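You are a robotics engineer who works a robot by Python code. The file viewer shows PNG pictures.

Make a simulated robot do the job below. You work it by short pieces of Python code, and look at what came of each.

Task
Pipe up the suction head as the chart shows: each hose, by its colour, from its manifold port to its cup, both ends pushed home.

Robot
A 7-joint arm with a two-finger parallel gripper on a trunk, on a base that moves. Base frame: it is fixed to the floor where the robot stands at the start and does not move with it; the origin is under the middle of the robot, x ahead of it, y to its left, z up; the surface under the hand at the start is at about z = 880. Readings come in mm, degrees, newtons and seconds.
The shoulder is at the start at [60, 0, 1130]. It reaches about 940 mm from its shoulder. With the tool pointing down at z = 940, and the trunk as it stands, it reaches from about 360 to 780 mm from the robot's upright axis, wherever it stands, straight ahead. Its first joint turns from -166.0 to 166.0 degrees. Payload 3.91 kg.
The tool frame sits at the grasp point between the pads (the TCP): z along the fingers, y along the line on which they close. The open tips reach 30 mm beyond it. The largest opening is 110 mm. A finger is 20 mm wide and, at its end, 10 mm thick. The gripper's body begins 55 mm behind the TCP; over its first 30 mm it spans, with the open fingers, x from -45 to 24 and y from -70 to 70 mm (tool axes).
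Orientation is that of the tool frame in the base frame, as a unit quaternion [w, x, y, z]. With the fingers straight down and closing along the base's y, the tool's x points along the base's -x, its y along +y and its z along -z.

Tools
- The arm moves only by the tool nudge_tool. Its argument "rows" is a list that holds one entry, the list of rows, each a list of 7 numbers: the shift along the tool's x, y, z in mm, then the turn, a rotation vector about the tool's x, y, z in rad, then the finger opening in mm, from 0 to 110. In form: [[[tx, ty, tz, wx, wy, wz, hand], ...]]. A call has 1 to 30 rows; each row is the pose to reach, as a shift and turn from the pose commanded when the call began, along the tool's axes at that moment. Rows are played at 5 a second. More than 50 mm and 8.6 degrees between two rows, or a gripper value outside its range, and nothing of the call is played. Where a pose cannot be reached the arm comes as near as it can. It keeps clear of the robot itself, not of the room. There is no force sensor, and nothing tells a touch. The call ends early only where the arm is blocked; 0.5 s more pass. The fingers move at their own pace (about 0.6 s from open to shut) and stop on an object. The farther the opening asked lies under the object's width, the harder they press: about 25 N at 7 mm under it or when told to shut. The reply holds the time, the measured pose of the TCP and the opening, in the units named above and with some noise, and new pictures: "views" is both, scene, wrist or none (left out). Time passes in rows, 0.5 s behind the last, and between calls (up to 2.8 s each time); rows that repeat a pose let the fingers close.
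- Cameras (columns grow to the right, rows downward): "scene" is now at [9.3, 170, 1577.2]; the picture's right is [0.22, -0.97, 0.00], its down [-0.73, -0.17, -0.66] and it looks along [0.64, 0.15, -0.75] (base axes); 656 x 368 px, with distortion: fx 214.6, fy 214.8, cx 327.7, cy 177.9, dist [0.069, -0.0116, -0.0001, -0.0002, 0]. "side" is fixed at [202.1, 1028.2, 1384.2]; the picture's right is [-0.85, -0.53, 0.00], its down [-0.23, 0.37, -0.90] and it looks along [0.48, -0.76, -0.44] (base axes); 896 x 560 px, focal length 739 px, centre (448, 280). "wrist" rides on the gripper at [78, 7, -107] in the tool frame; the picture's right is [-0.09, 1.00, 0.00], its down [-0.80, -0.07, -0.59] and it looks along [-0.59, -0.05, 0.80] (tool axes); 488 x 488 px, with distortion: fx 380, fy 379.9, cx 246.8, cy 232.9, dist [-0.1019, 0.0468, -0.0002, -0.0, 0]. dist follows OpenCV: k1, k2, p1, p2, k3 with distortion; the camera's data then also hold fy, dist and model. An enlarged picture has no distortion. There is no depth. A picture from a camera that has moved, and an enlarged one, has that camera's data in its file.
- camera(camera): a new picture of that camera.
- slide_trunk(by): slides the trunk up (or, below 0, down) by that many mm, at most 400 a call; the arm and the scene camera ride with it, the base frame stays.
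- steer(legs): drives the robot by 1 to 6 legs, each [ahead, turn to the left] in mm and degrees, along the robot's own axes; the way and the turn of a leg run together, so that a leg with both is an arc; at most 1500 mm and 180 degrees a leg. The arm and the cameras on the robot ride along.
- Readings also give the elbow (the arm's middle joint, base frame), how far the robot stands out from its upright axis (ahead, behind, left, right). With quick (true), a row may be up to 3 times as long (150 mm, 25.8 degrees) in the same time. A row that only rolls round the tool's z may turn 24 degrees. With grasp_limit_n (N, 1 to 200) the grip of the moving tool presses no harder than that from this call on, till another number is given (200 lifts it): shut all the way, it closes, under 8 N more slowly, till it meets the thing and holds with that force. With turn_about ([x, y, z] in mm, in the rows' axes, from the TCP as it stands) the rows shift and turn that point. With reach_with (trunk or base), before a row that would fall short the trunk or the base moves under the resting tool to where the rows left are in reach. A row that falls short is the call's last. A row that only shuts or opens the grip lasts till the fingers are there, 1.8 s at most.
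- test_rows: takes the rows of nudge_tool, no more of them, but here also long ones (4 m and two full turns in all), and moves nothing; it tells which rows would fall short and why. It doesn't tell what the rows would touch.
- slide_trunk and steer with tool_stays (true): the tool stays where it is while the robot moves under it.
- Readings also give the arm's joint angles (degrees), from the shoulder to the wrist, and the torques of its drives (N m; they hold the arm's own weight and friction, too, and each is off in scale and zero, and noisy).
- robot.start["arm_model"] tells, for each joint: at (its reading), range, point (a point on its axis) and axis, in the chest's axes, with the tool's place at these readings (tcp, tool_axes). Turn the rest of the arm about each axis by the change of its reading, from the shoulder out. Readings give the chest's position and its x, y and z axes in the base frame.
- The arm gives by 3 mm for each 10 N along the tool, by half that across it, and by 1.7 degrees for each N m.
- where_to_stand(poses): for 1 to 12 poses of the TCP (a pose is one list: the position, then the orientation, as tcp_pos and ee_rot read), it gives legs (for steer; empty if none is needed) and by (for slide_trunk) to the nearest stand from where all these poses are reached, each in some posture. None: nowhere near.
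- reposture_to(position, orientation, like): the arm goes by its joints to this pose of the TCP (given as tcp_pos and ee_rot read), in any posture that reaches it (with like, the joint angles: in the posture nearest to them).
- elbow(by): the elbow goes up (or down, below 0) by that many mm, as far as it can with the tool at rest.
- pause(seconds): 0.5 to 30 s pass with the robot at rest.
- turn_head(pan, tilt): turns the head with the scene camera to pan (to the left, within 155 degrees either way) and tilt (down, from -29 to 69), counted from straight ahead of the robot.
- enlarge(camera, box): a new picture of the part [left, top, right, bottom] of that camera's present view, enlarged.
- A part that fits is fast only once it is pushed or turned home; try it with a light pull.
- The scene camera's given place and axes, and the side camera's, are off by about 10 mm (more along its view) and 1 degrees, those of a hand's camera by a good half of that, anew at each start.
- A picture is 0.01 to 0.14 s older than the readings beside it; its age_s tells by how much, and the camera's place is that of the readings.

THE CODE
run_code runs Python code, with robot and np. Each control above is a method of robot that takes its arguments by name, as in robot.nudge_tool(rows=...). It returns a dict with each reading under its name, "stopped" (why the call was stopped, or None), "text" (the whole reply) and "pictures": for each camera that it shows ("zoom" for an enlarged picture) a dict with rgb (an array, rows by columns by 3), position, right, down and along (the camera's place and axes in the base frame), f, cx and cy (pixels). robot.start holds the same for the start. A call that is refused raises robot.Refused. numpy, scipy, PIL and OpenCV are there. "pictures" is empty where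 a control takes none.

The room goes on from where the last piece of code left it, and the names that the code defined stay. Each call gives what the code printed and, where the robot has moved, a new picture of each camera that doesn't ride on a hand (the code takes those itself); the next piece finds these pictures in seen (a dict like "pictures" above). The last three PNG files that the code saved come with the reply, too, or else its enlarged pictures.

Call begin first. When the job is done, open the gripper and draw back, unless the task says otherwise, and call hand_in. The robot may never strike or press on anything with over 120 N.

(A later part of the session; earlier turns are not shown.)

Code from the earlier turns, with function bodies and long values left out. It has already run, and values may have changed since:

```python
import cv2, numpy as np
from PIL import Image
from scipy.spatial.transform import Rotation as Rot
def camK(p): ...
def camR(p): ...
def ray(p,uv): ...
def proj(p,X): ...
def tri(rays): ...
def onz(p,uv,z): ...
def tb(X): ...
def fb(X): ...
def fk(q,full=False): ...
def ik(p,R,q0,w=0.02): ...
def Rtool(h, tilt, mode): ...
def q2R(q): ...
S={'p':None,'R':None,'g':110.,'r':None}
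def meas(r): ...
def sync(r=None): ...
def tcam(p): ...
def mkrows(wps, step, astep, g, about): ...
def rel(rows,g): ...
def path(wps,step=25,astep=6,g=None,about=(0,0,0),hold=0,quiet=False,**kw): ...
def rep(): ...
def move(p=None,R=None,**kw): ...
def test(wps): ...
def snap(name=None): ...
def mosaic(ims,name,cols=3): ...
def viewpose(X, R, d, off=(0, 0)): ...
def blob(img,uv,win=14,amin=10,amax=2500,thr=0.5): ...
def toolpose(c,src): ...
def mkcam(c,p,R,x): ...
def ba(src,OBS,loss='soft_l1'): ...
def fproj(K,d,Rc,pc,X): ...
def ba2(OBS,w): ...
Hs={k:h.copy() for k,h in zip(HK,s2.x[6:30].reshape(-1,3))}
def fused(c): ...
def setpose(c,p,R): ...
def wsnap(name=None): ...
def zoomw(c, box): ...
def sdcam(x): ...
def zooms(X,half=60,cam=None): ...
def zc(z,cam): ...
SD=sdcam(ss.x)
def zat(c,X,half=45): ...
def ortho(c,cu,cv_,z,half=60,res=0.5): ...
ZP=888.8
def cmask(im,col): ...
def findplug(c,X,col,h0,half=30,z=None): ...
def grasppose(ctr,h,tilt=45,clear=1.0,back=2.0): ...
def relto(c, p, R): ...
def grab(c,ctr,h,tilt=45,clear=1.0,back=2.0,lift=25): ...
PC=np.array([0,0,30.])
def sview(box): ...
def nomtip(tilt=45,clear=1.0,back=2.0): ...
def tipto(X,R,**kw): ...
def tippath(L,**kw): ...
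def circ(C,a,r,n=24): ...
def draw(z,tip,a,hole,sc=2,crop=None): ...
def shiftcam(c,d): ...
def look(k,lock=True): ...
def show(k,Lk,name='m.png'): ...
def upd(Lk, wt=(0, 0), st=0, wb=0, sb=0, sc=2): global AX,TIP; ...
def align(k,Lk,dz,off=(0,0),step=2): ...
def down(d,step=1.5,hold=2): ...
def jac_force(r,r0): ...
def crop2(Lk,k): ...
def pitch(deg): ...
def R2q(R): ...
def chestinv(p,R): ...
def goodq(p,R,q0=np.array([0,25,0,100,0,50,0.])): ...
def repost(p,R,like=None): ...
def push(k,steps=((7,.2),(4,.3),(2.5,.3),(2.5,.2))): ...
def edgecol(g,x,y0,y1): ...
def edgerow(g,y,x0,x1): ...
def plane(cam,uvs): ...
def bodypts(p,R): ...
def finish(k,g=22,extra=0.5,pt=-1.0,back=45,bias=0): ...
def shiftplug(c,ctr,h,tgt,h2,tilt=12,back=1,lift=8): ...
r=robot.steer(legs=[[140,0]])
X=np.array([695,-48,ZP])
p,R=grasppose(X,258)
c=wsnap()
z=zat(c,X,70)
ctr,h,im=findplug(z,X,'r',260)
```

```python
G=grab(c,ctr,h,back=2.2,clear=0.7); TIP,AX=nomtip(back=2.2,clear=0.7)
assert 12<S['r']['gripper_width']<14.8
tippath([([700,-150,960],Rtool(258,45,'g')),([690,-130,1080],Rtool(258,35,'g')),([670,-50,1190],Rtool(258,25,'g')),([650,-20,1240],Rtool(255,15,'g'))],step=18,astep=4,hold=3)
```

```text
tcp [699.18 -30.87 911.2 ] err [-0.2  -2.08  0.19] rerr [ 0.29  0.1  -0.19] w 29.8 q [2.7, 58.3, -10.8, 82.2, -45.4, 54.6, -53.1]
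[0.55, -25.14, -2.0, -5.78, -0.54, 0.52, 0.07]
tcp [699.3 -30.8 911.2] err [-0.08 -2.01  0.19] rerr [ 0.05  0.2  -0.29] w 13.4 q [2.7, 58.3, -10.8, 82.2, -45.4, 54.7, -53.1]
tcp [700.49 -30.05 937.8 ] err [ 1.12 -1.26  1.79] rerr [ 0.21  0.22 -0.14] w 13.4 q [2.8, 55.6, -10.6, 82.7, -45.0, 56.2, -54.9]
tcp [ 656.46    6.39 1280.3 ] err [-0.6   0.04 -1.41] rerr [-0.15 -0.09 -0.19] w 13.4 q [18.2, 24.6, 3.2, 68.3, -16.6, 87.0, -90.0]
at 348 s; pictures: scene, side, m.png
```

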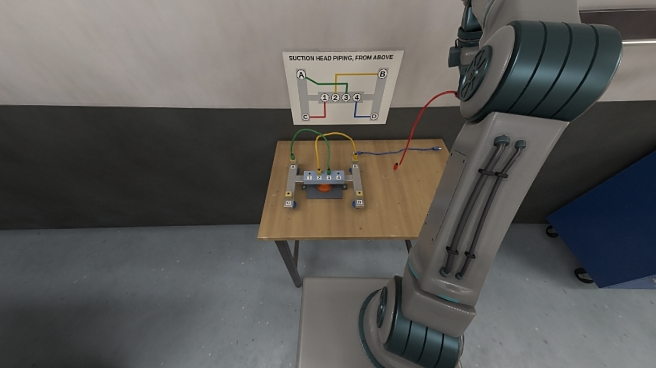

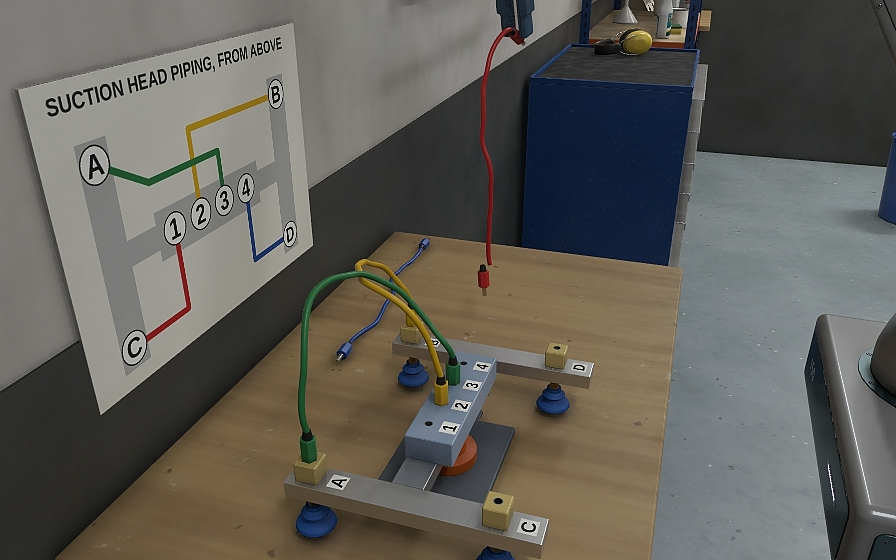

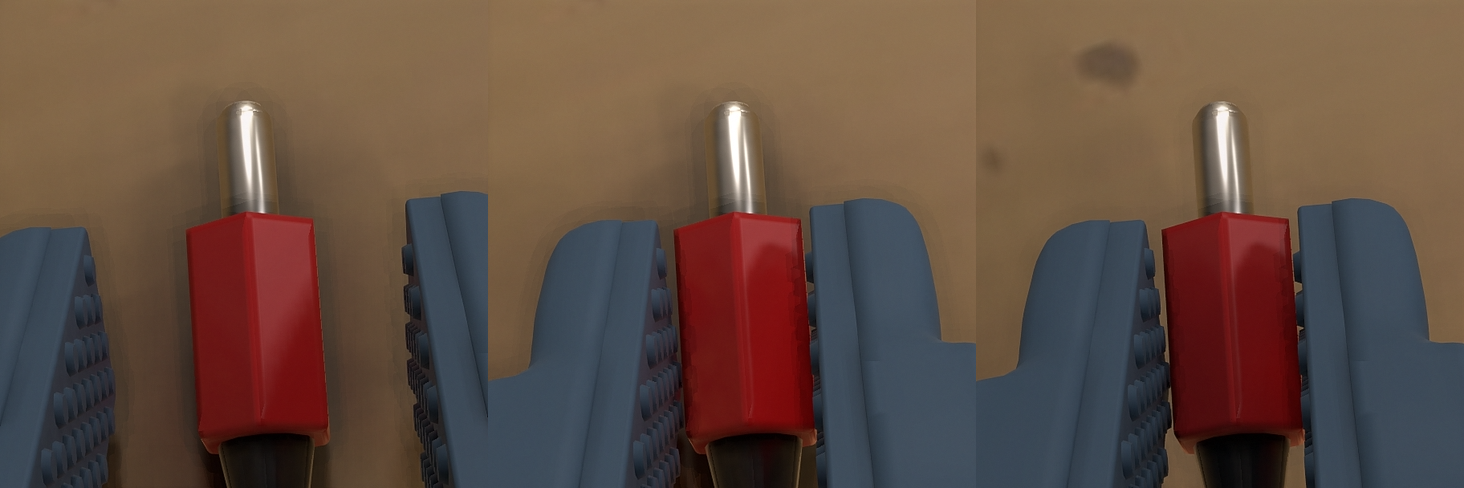

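```python
L=[([620,30,1220],Rtool(40,10,'i')),([600,60,1185],Rtool(0,45,'i'))]
test([(np.array(X)-R@TIP,R) for X,R in L])
tippath(L[:1],step=15,astep=4,hold=1)
r=robot.steer(legs=[[-110,0]],tool_stays=True); print(r['stopped'],tb(r['chest position'])); sync(); rep()
tippath(L[1:],step=15,astep=4,hold=4)
LKS=[];ims=[]
for i in range(4):
    move(S['p']+[0,(-1)**i*4,0],hold=2,quiet=True); Lk=look('C',False); LKS.append(Lk)
    c,z,zz=Lk; tip=c['tp']+c['tR']@TIP; a=c['tR']@AX
    ims.append(draw(zz,tip,a,None,2,(tip-20*a,(300,600))))
ims.append(draw(z,tip,a,None,2,(tip-20*a,(300,900))))
mosaic(ims,'m.png',5)
```

```text
every row is in reach
tcp [ 624.18   33.24 1269.1 ] err [-1.26 -1.32 -0.24] rerr [ 0.01 -0.    0.08] w 13.4 q [25.2, 16.1, 1.5, 82.2, 8.8, 77.5, -66.1]
None [ -16.04  220.36 1129.9 ]
tcp [ 627.88   32.39 1271.6 ] err [0. 0. 0.] rerr [0. 0. 0.] w 13.4 q [20.8, 34.7, 2.3, 53.1, 7.2, 87.2, -59.9]
tcp [ 577.46   61.17 1228.8 ] err [-0.06  1.17 -0.68] rerr [0.22 0.   0.27] w 13.4 q [26.0, 8.4, 5.1, 108.9, 38.0, 24.9, -51.6]
at 365 s; pictures: scene, side, m.png
```

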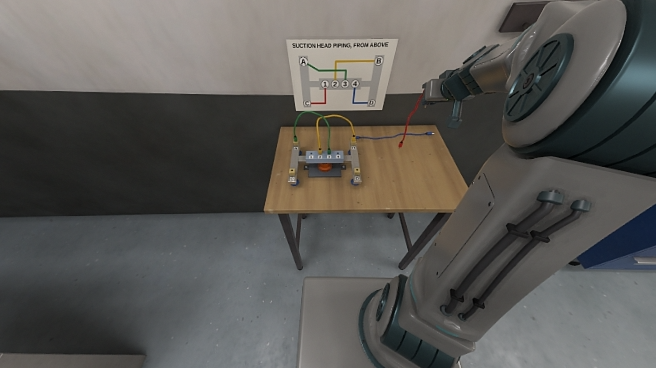

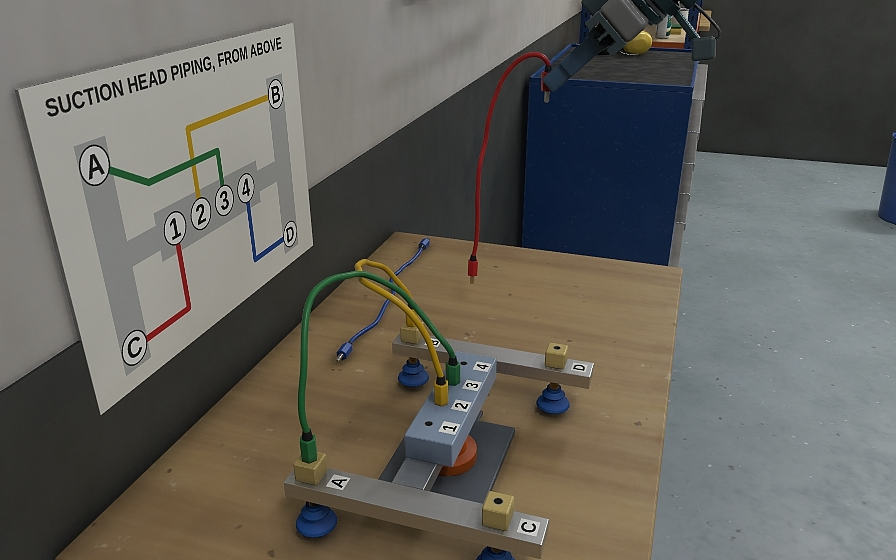

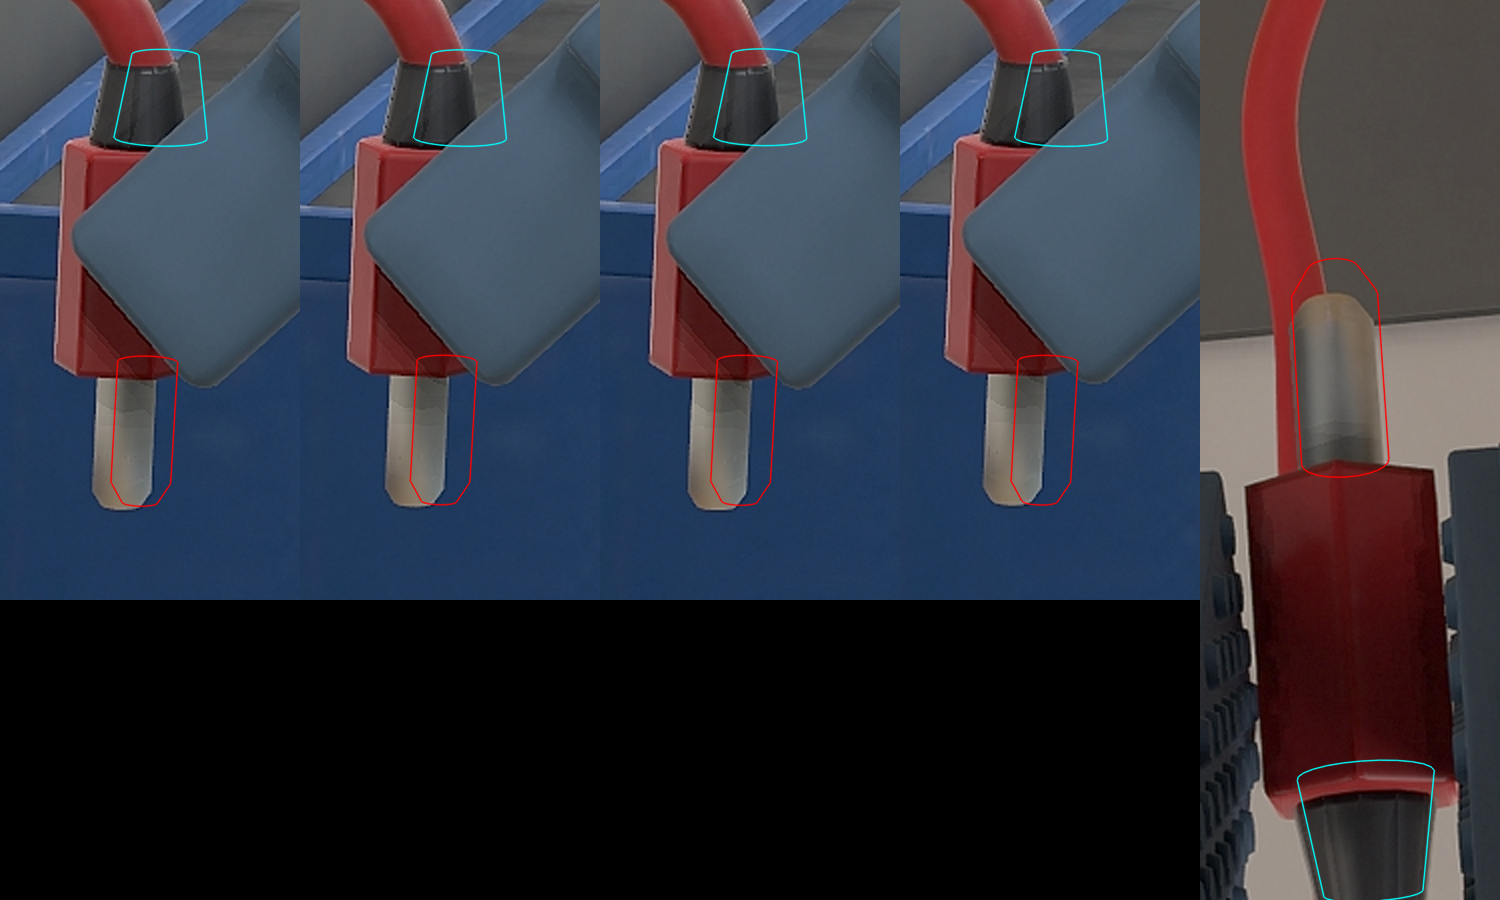

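```python
upd(LKS[-1],wt=(-4,33),st=-17,wb=-2,sb=-20)
L=[([560,120,1190],Rtool(-40,45,'i')),([510,220,1185],Rtool(-80,45,'i')),([490,300,1175],Rtool(-100,45,'i'))]
test([(np.array(X)-R@TIP,R) for X,R in L])
tippath(L,step=15,astep=4,hold=5)
r=robot.steer(legs=[[100,0]],tool_stays=True); print(r['stopped'],tb(r['chest position'])); sync(); rep()
c=wsnap('w.png')
```

```text
TIP [13.09 -0.54 47.61] AX [ 0.71 -0.    0.7 ] world axis [  -0.59    0.07 -100.  ]
every row is in reach
tcp [ 494.55  325.29 1216.7 ] err [-0.22  1.34 -1.22] rerr [ 0.15 -0.16  0.3 ] w 13.4 q [-31.0, 25.4, -3.6, 86.4, -33.4, 97.0, 130.8]
None [  82.36  218.06 1128.9 ]
tcp [ 492.91  324.85 1216.4 ] err [0. 0. 0.] rerr [0. 0. 0.] w 13.4 q [-35.9, 13.3, -1.8, 104.4, -30.7, 95.6, 139.6]
at 376 s; pictures: scene, side, w.png
```

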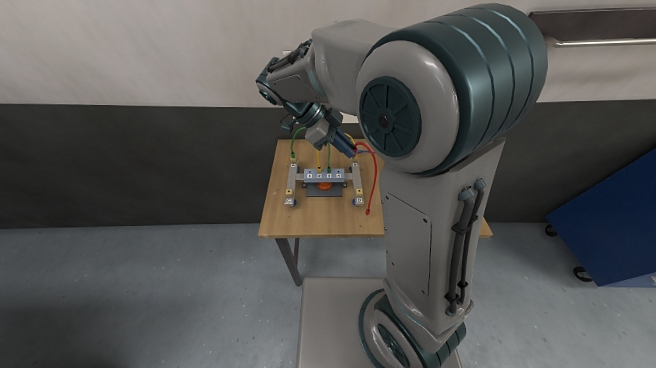

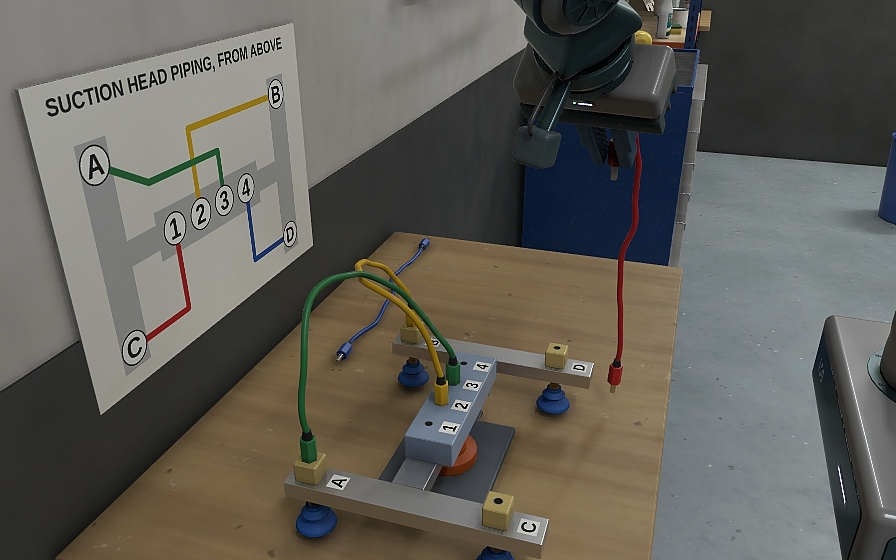

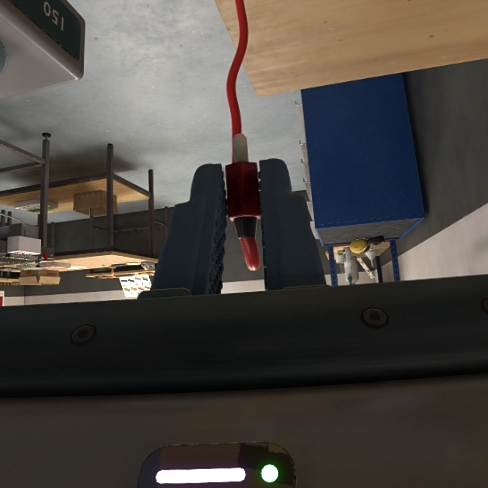

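```python
print(tri([ray(SD,(615,375)),ray(tcam(seen['scene']),(368,211))]))
Rc_=Rtool(-100,45,'i'); ims=[]
L=[([488,320,1135],Rc_),([495,410,1090],Rc_)]; L2=[([520,475,1035],Rc_),(Hs['C']+[0,0,25],Rc_)]
test([(np.array(X)-R@TIP,R) for X,R in L+L2+[(Hs['C']-[0,0,22],Rc_)]])
tippath(L,step=12,hold=2); ims.append(robot.enlarge(camera='scene',box=[250,120,430,250])['pictures']['zoom']['rgb'])
tippath(L2,step=10,hold=3); ims.append(robot.enlarge(camera='scene',box=[250,120,430,250])['pictures']['zoom']['rgb'])
mosaic(ims,'m.png',2); c=wsnap('w.png')
```

```text
(array([479.83, 223.92, 924.25]), [np.float64(7.145004654496652), np.float64(7.145004654496686)])
every row is in reach
tcp [ 500.02  432.1  1133.5 ] err [ 0.24 -1.85  0.58] rerr [ 0.27 -0.11 -0.17] w 13.4 q [-42.8, 28.4, 1.3, 96.1, -25.5, 93.8, 150.8]
tcp [ 541.4  530.  1027.9] err [ 0.95 -0.21 -2.27] rerr [ 0.08 -0.11 -0.25] w 13.4 q [-46.9, 49.7, 1.4, 75.6, -23.4, 94.4, 154.3]
at 383 s; pictures: scene, side, m.png, w.png
```

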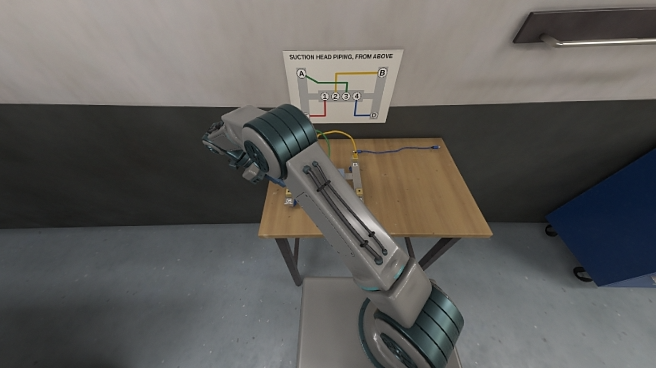

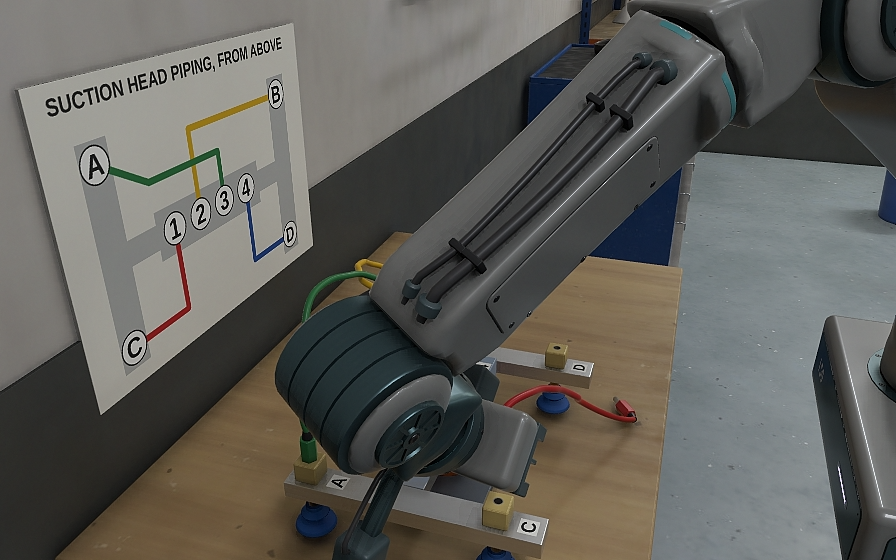

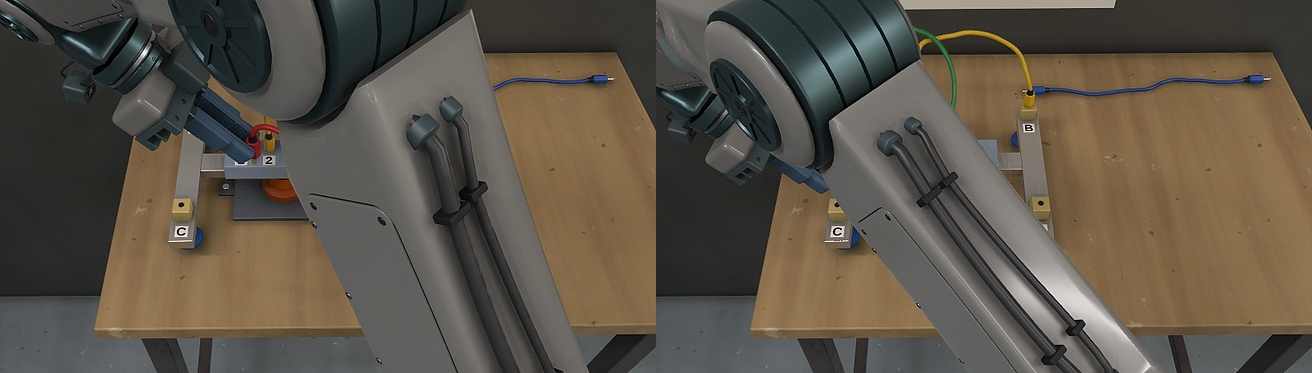

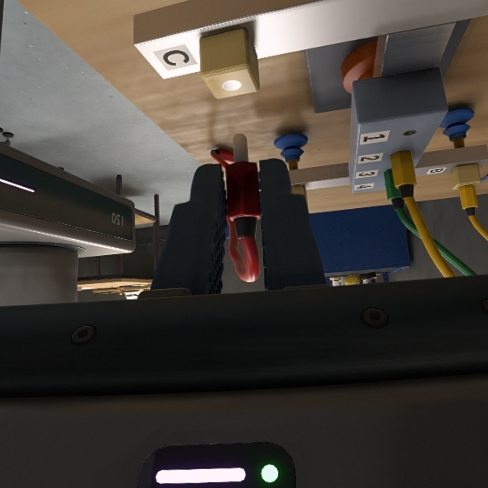

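```python
tipto(Hs['C']+[0,0,9],Rc_,step=6,hold=3)
Lk=look('C',False); show('C',Lk)
```

```text
tcp [ 541.44  529.27 1012.9 ] err [ 0.98 -0.94 -1.27] rerr [ 0.23 -0.14 -0.24] w 13.4 q [-46.1, 50.9, 2.8, 76.0, -24.2, 93.3, 155.6]
tip-hole [ 1.11 -0.97  7.74] axis [-0.    0.01 -1.  ]
at 385 s; pictures: scene, side, m.png
```

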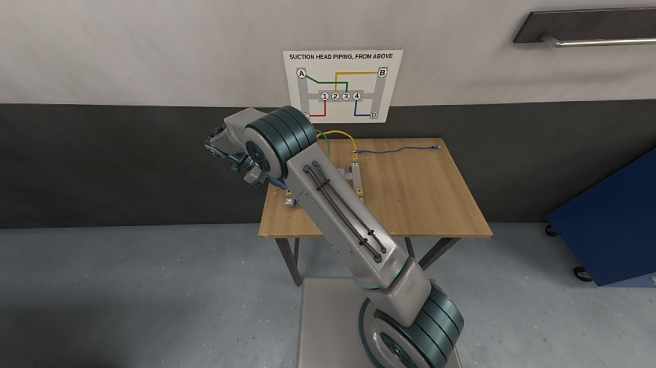

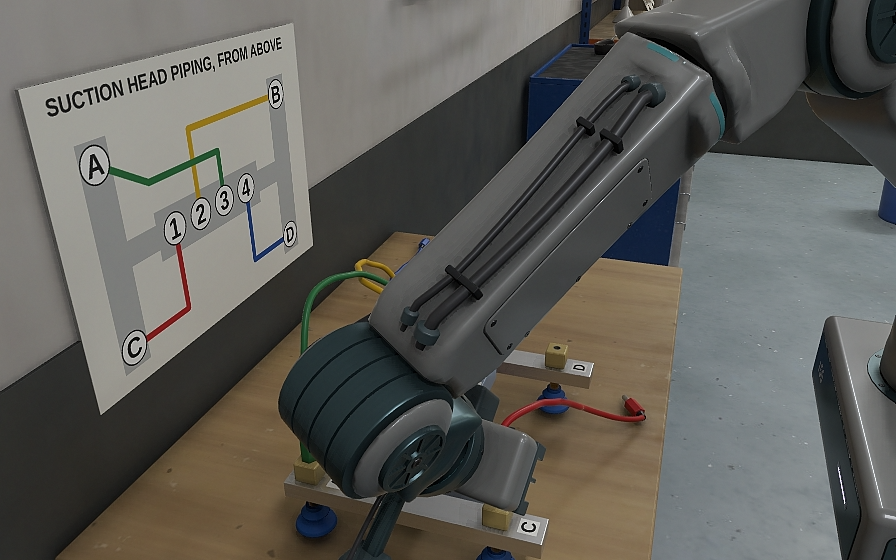

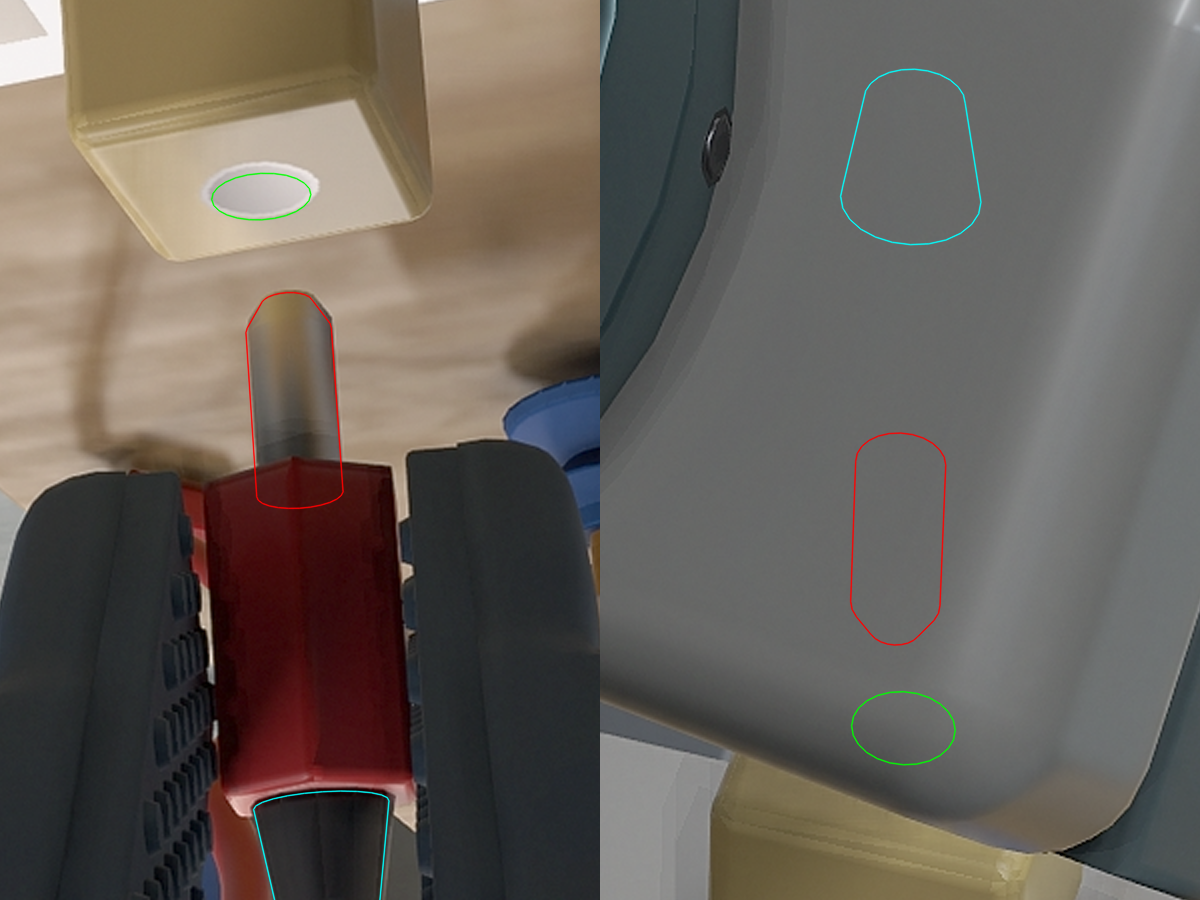

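```python
Rc_=Rtool(-80,45,'i')
tipto(Hs['C']+[0,0,9],Rc_,step=6,astep=3,hold=3)
Lk=look('C',False); show('C',Lk); Image.fromarray(Lk[0]['rgb']).save('w.png')
```

```text
tcp [ 532.13  530.29 1013.6 ] err [ 0.15 -0.11 -0.57] rerr [-0.21  0.06 -0.07] w 13.4 q [-49.5, 46.0, 3.9, 86.4, -34.7, 83.8, 147.5]
tip-hole [ 0.83 -0.65  9.04] axis [-0.  0. -1.]
at 387 s; pictures: scene, side, m.png, w.png
```

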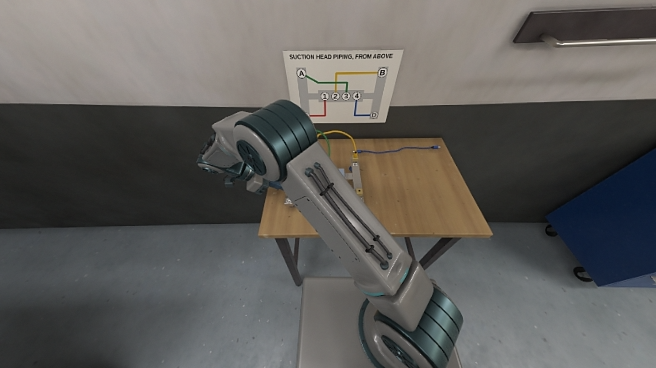

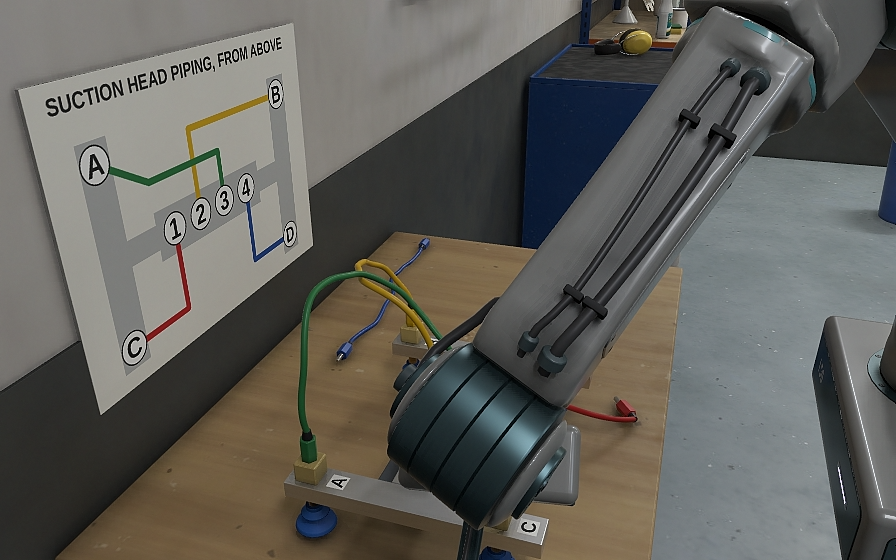

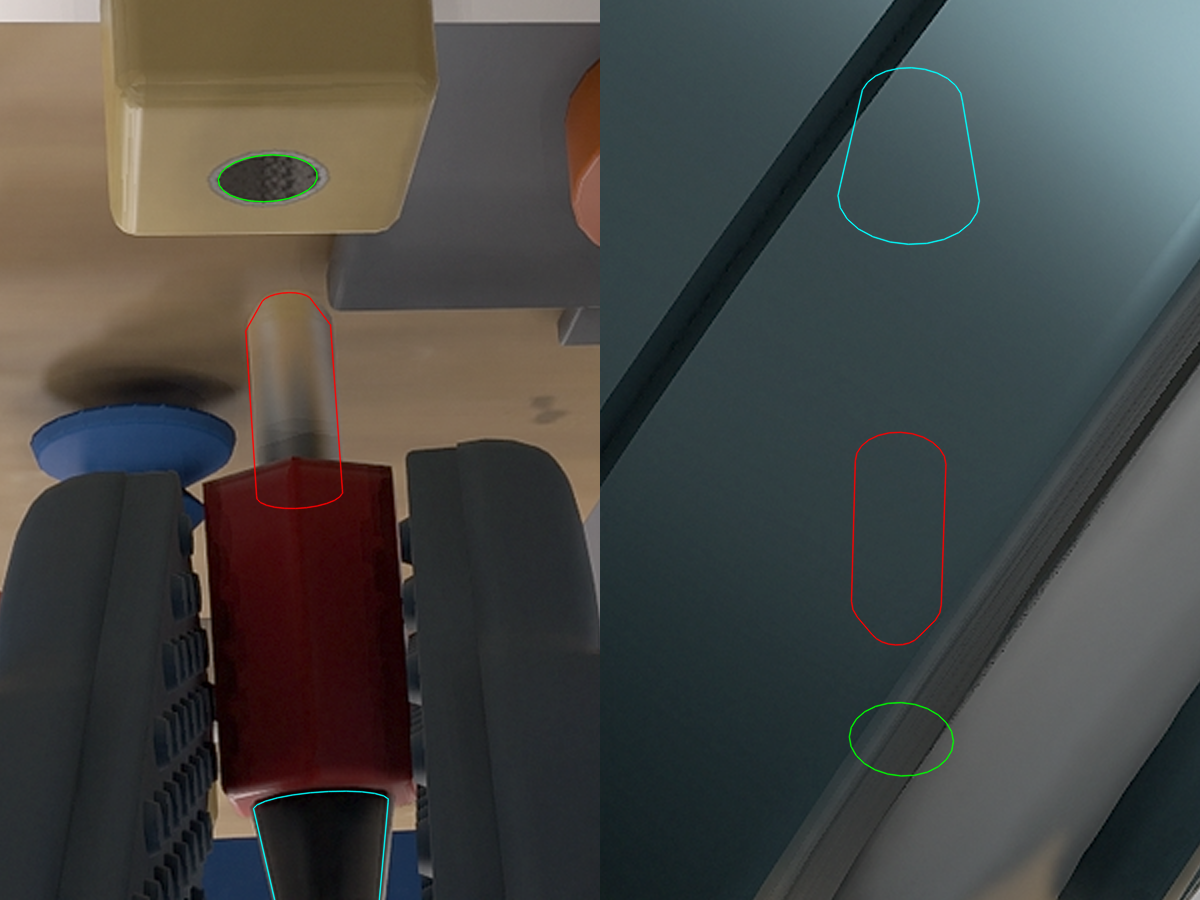

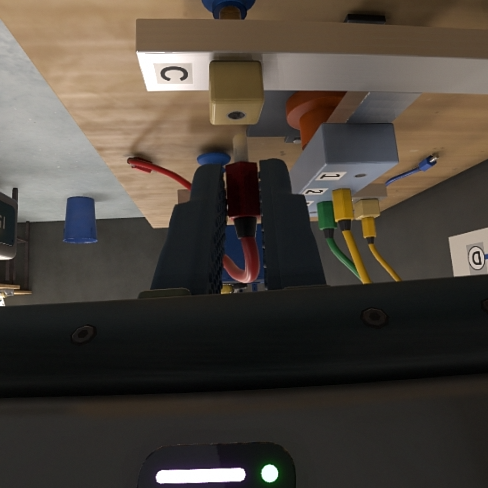

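```python
c=Lk[0]; z1=zat(c,Hs['1'],45); b=blob(z1['rgb'],proj(z1,Hs['1'])[0],win=40,amin=100,amax=6000,); print(b,proj(z1,Hs['1'])[0])
if b is not None:
    o1,v1=ray(z1,b[:2]); o2,v2=ray(Lk[1],proj(Lk[1],Hs['C'])[0]); P,e=tri([(Hs['1'],-v1),(Hs['C'],-v2)]); print('cam shift',P-c['position'],e)
align('C',Lk,2.5); Lk=look('C',False); show('C',Lk,'a.png')
down(7); r0=S['r']; Lk=look('C',False); show('C',Lk,'b.png')
mosaic([np.array(Image.open('a.png'))[:,:600],np.array(Image.open('b.png'))[:,:600]],'m.png'); import os; os.remove('a.png'); os.remove('b.png')
```

```text
[241.95 250.01 773.02] [242.48 249.97]
cam shift [0.02 0.13 0.04] [np.float64(0.017524211266746158), np.float64(0.01752421126671626)]
tcp [ 530.75  531.43 1007.6 ] err [-0.18  0.25  0.06] rerr [-0.14  0.39 -0.17] w 13.4 q [-49.7, 46.6, 3.8, 86.3, -34.6, 83.3, 147.9]
tip-hole [-0.36  0.18  2.84] axis [-0.01  0.   -1.  ]
tcp [ 530.12  531.37 1002.1 ] err [-0.81  0.19  1.56] rerr [-0.15 -0.12 -0.13] w 13.4 q [-50.0, 47.2, 3.6, 86.5, -34.9, 82.7, 148.7]
tq [0.48, -21.53, 0.95, -5.9, -0.25, 0.19, 0.04]
tip-hole [ 0.15 -0.13 -3.1 ] axis [ 0. -0. -1.]
at 390 s; pictures: scene, side, m.png
```

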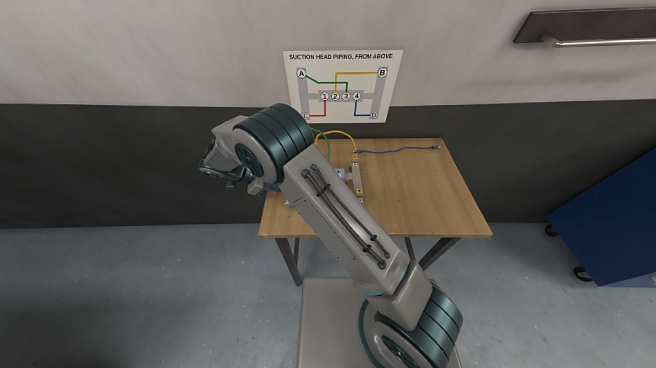

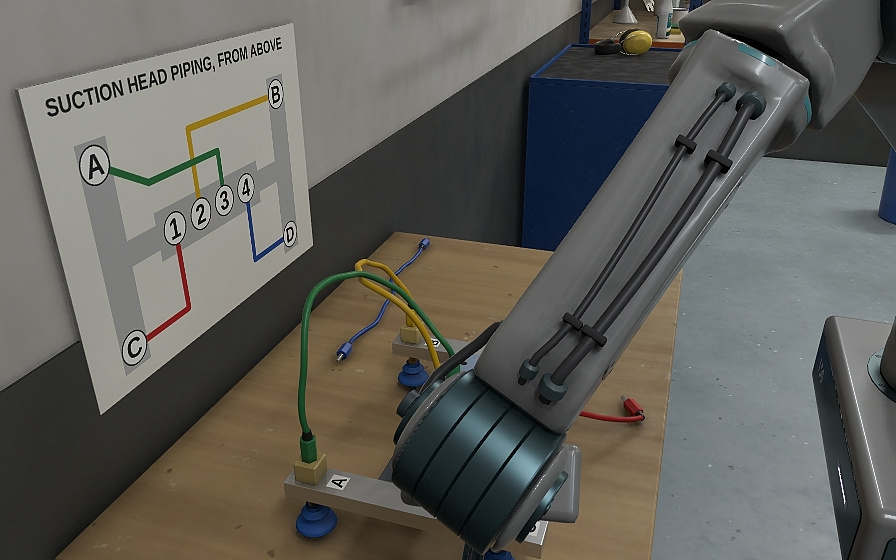

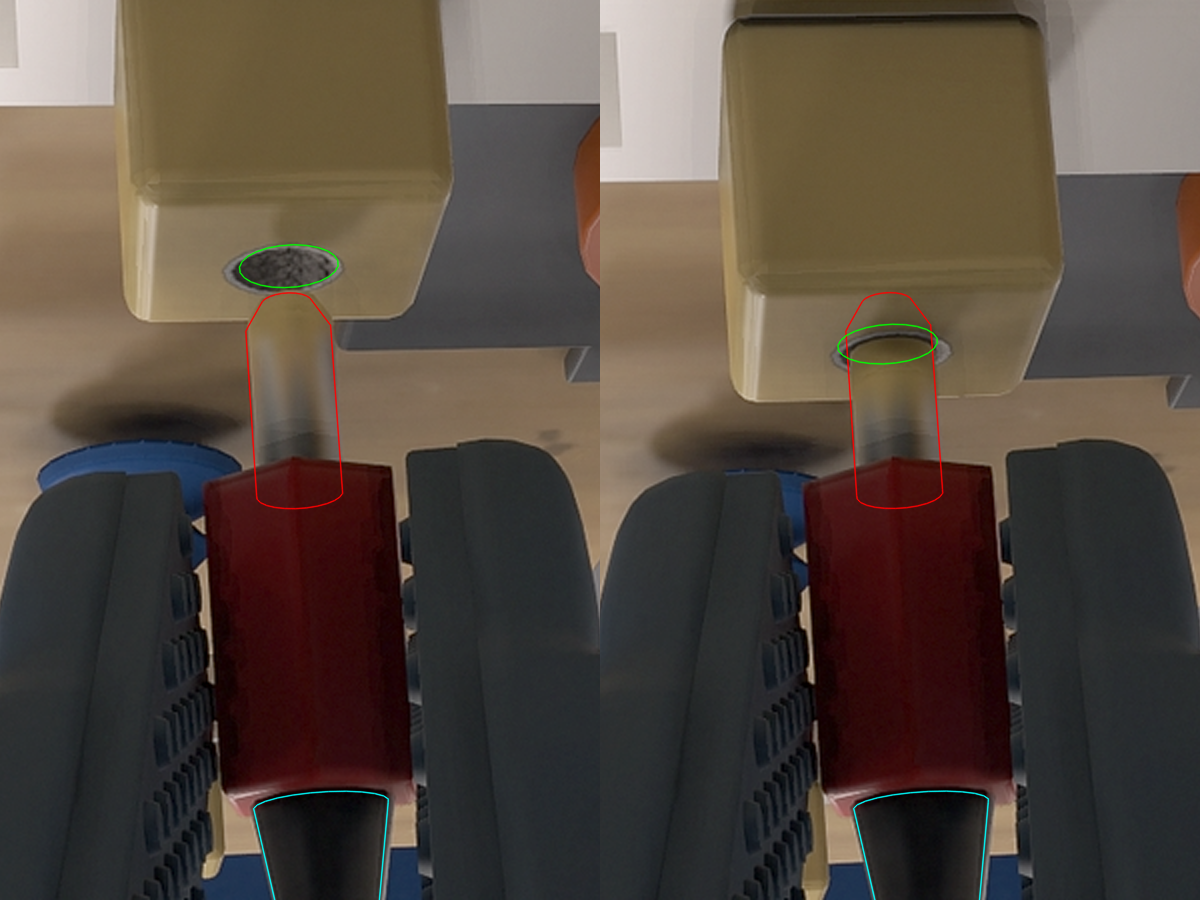

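```python
X=S['p']+S['R']@TIP; R=Rot.from_rotvec([0,0,np.radians(15)]).as_matrix()@S['R']
move(X-R@TIP,R,about=TIP,astep=2,hold=2); r0=S['r']
push('C')
```

```text
tcp [ 524.14  527.72 1001.  ] err [-0.64 -1.62  0.46] rerr [ 0.04 -0.12 -0.03] w 13.4 q [-51.9, 42.9, 4.2, 95.6, -43.0, 74.0, 144.5]
err [ 0.12 -0.68  3.37] F [ 0.72  0.62 -7.15] depth [ 0.1  -0.58 -7.97] w 13.4
err [-0.24 -0.45  5.95] F [  0.91   1.36 -13.79] depth [  0.15  -0.66 -10.34] w 13.4
err [0.18 0.51 3.02] F [  0.88   0.42 -10.41] depth [ -0.14   0.38 -14.09] w 13.4
err [-0.74  0.41  5.83] F [  1.52   0.67 -17.67] depth [ -0.36   0.77 -14.56] w 13.4
at 396 s; pictures: scene, side, m.png
```

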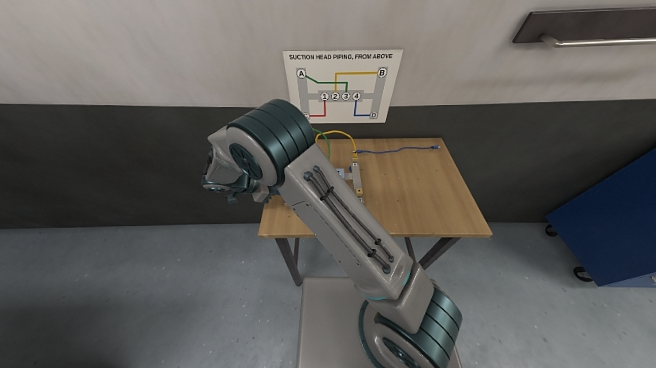

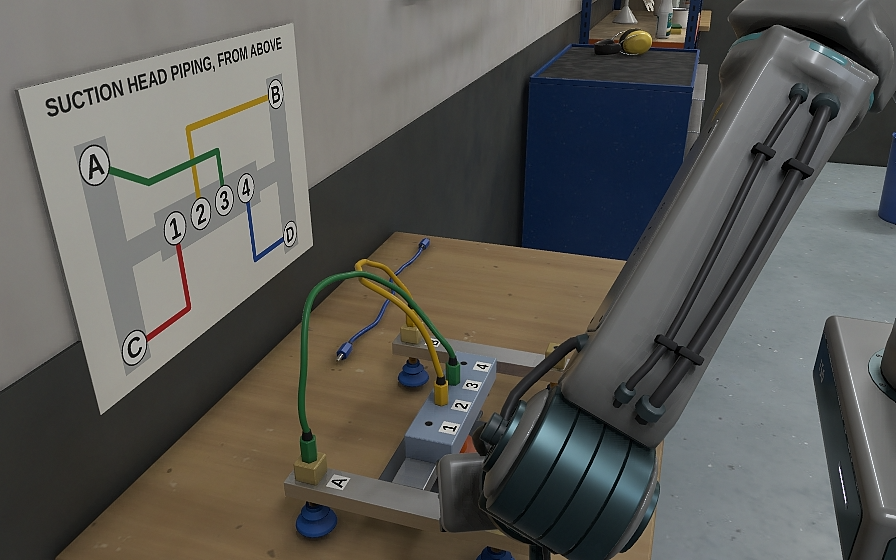

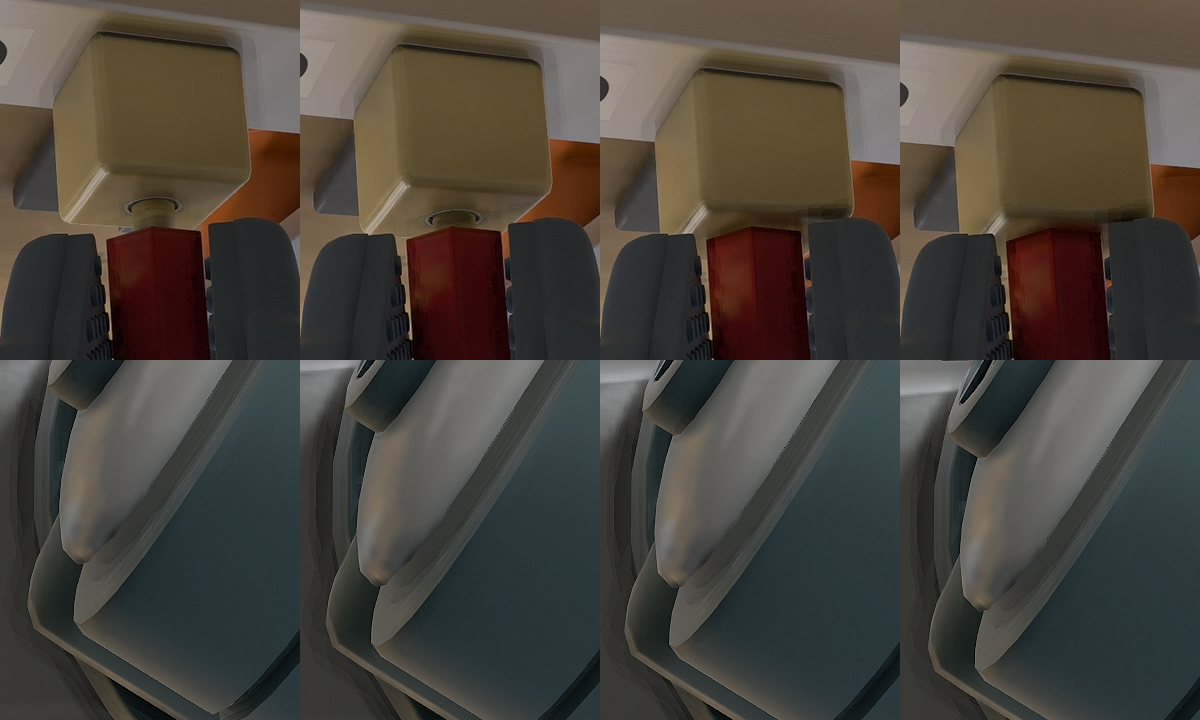

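```python
finish('C',g=26,extra=0.0)
path([(S['p']+[-20,20,120],S['R']),([480,480,1200],Rtool(-50,25,'i')),([490,330,1190],Rtool(0,10,'i'))],step=25,astep=5)
Image.fromarray(sview([360,280,760,530])).save('s.png'); c=wsnap('w.png')
```

```text
pressed [-0.74  0.41  5.83] [  0.65   0.74 -16.63]
pulled: dz 0.20000000000004547 [-0.3  -0.16 -1.38] [ 0.64 -0.11  7.04]
tcp [ 510.17  557.42 1022.  ] err [-0.99 -0.81  0.13] rerr [ 0.12  0.08 -0.2 ] w 26.5 q [-53.6, 42.9, 6.1, 91.5, -41.4, 79.0, 144.2]
tcp [ 491.06  329.28 1189.5 ] err [ 1.06 -0.72 -0.5 ] rerr [-0.03 -0.28  0.15] w 26.5 q [-26.8, -5.5, -5.9, 121.5, -5.0, 54.5, 22.5]
at 406 s; pictures: scene, side, m.png, s.png, w.png
```

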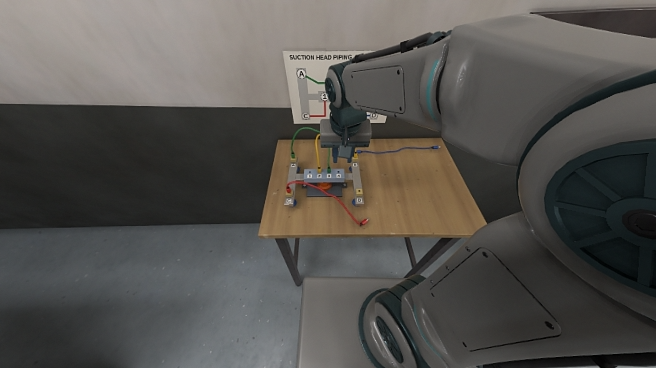

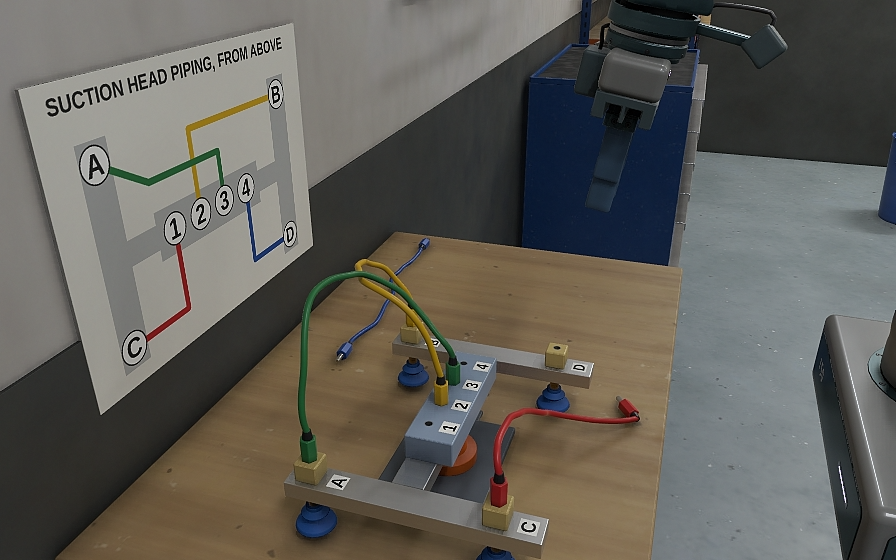

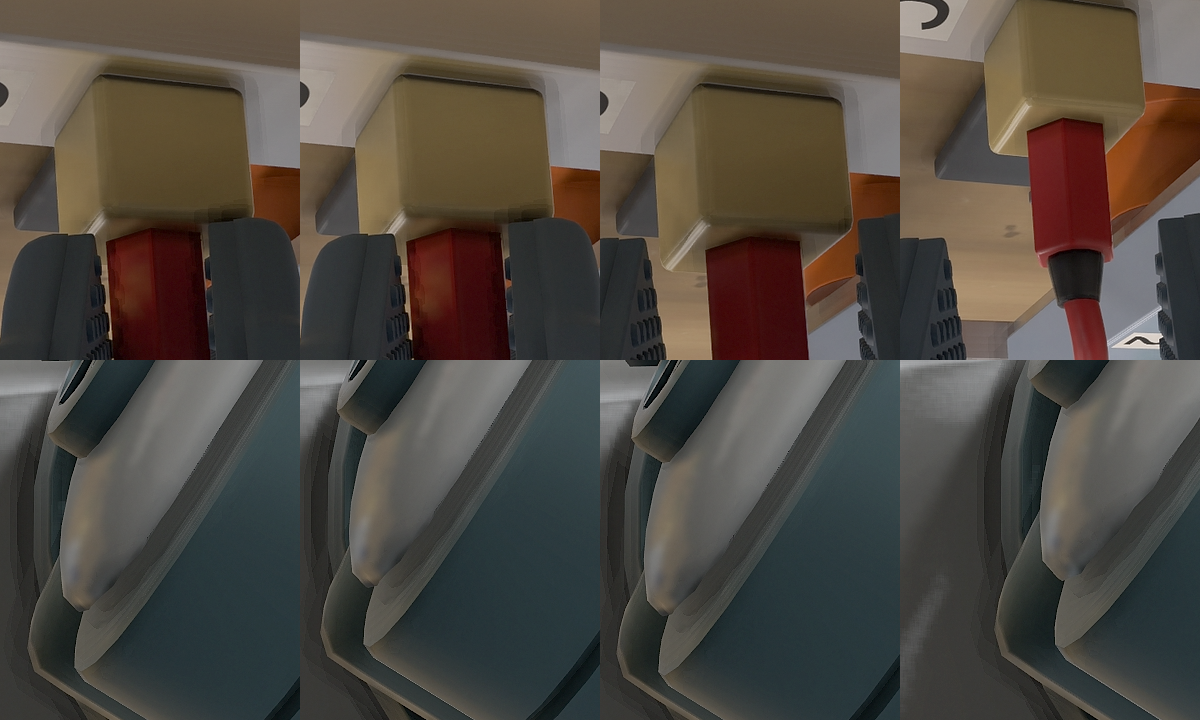

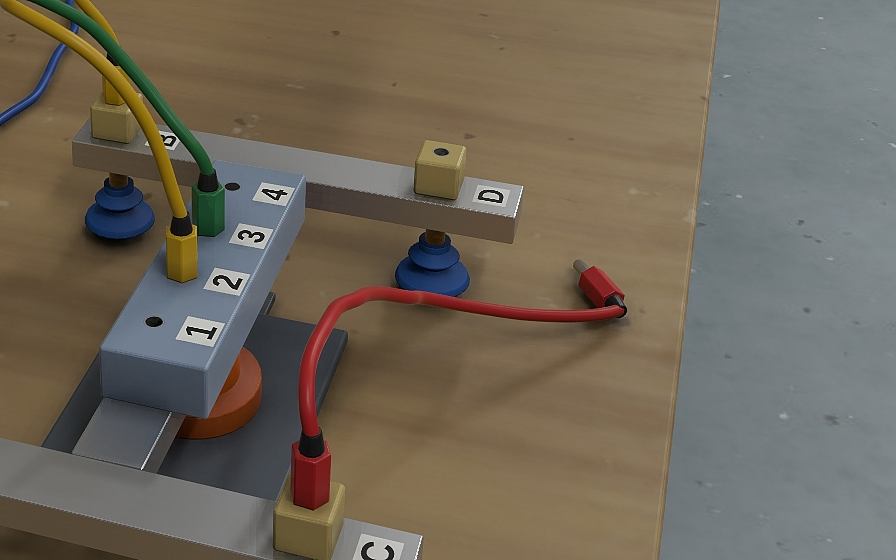

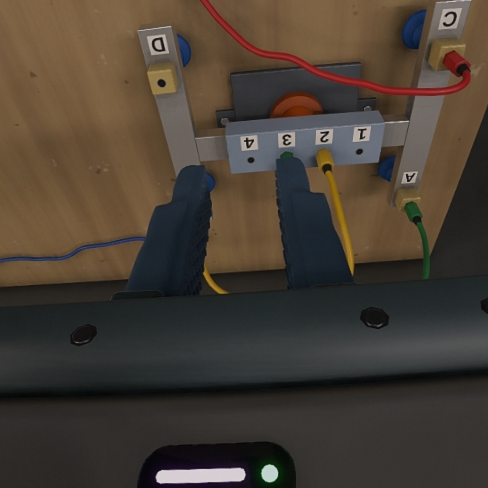

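```python
r=robot.steer(legs=[[-130,0]],tool_stays=True); print(r['stopped'],tb(r['chest position'])); sync(); rep()
X=onz(SD,(627,407),ZP); print(X); p,R=grasppose(X,298)
W=[([460,260,1100],Rtool(270,10,'g')),(p+[0,0,90],R),(p+[0,0,30],R)]
test(W+[(p,R)])
path(W,step=20,g=28,hold=2,about=PC)
c=wsnap(); z=zat(c,X,70); ctr,h,im=findplug(z,X,'r',300)
mosaic([c['rgb'],z['rgb'],im],'m.png')
```

```text
None [ -49.7   219.92 1130.3 ]
tcp [ 487.73  330.86 1190.4 ] err [0. 0. 0.] rerr [0. 0. 0.] w 26.5 q [-22.0, 12.6, -8.4, 100.2, -0.6, 57.3, 13.4]
[456.35 237.97 888.8 ]
every row is in reach
tcp [447.47 253.85 943.3 ] err [ 0.17 -1.15  1.72] rerr [0.23 0.19 0.06] w 28.3 q [-34.4, 38.2, -11.6, 124.6, -71.9, 39.8, -27.6]
plug [453.18 238.86 888.8 ] h 306.0 size 23.790651 13.516152
at 416 s; pictures: scene, side, m.png
```

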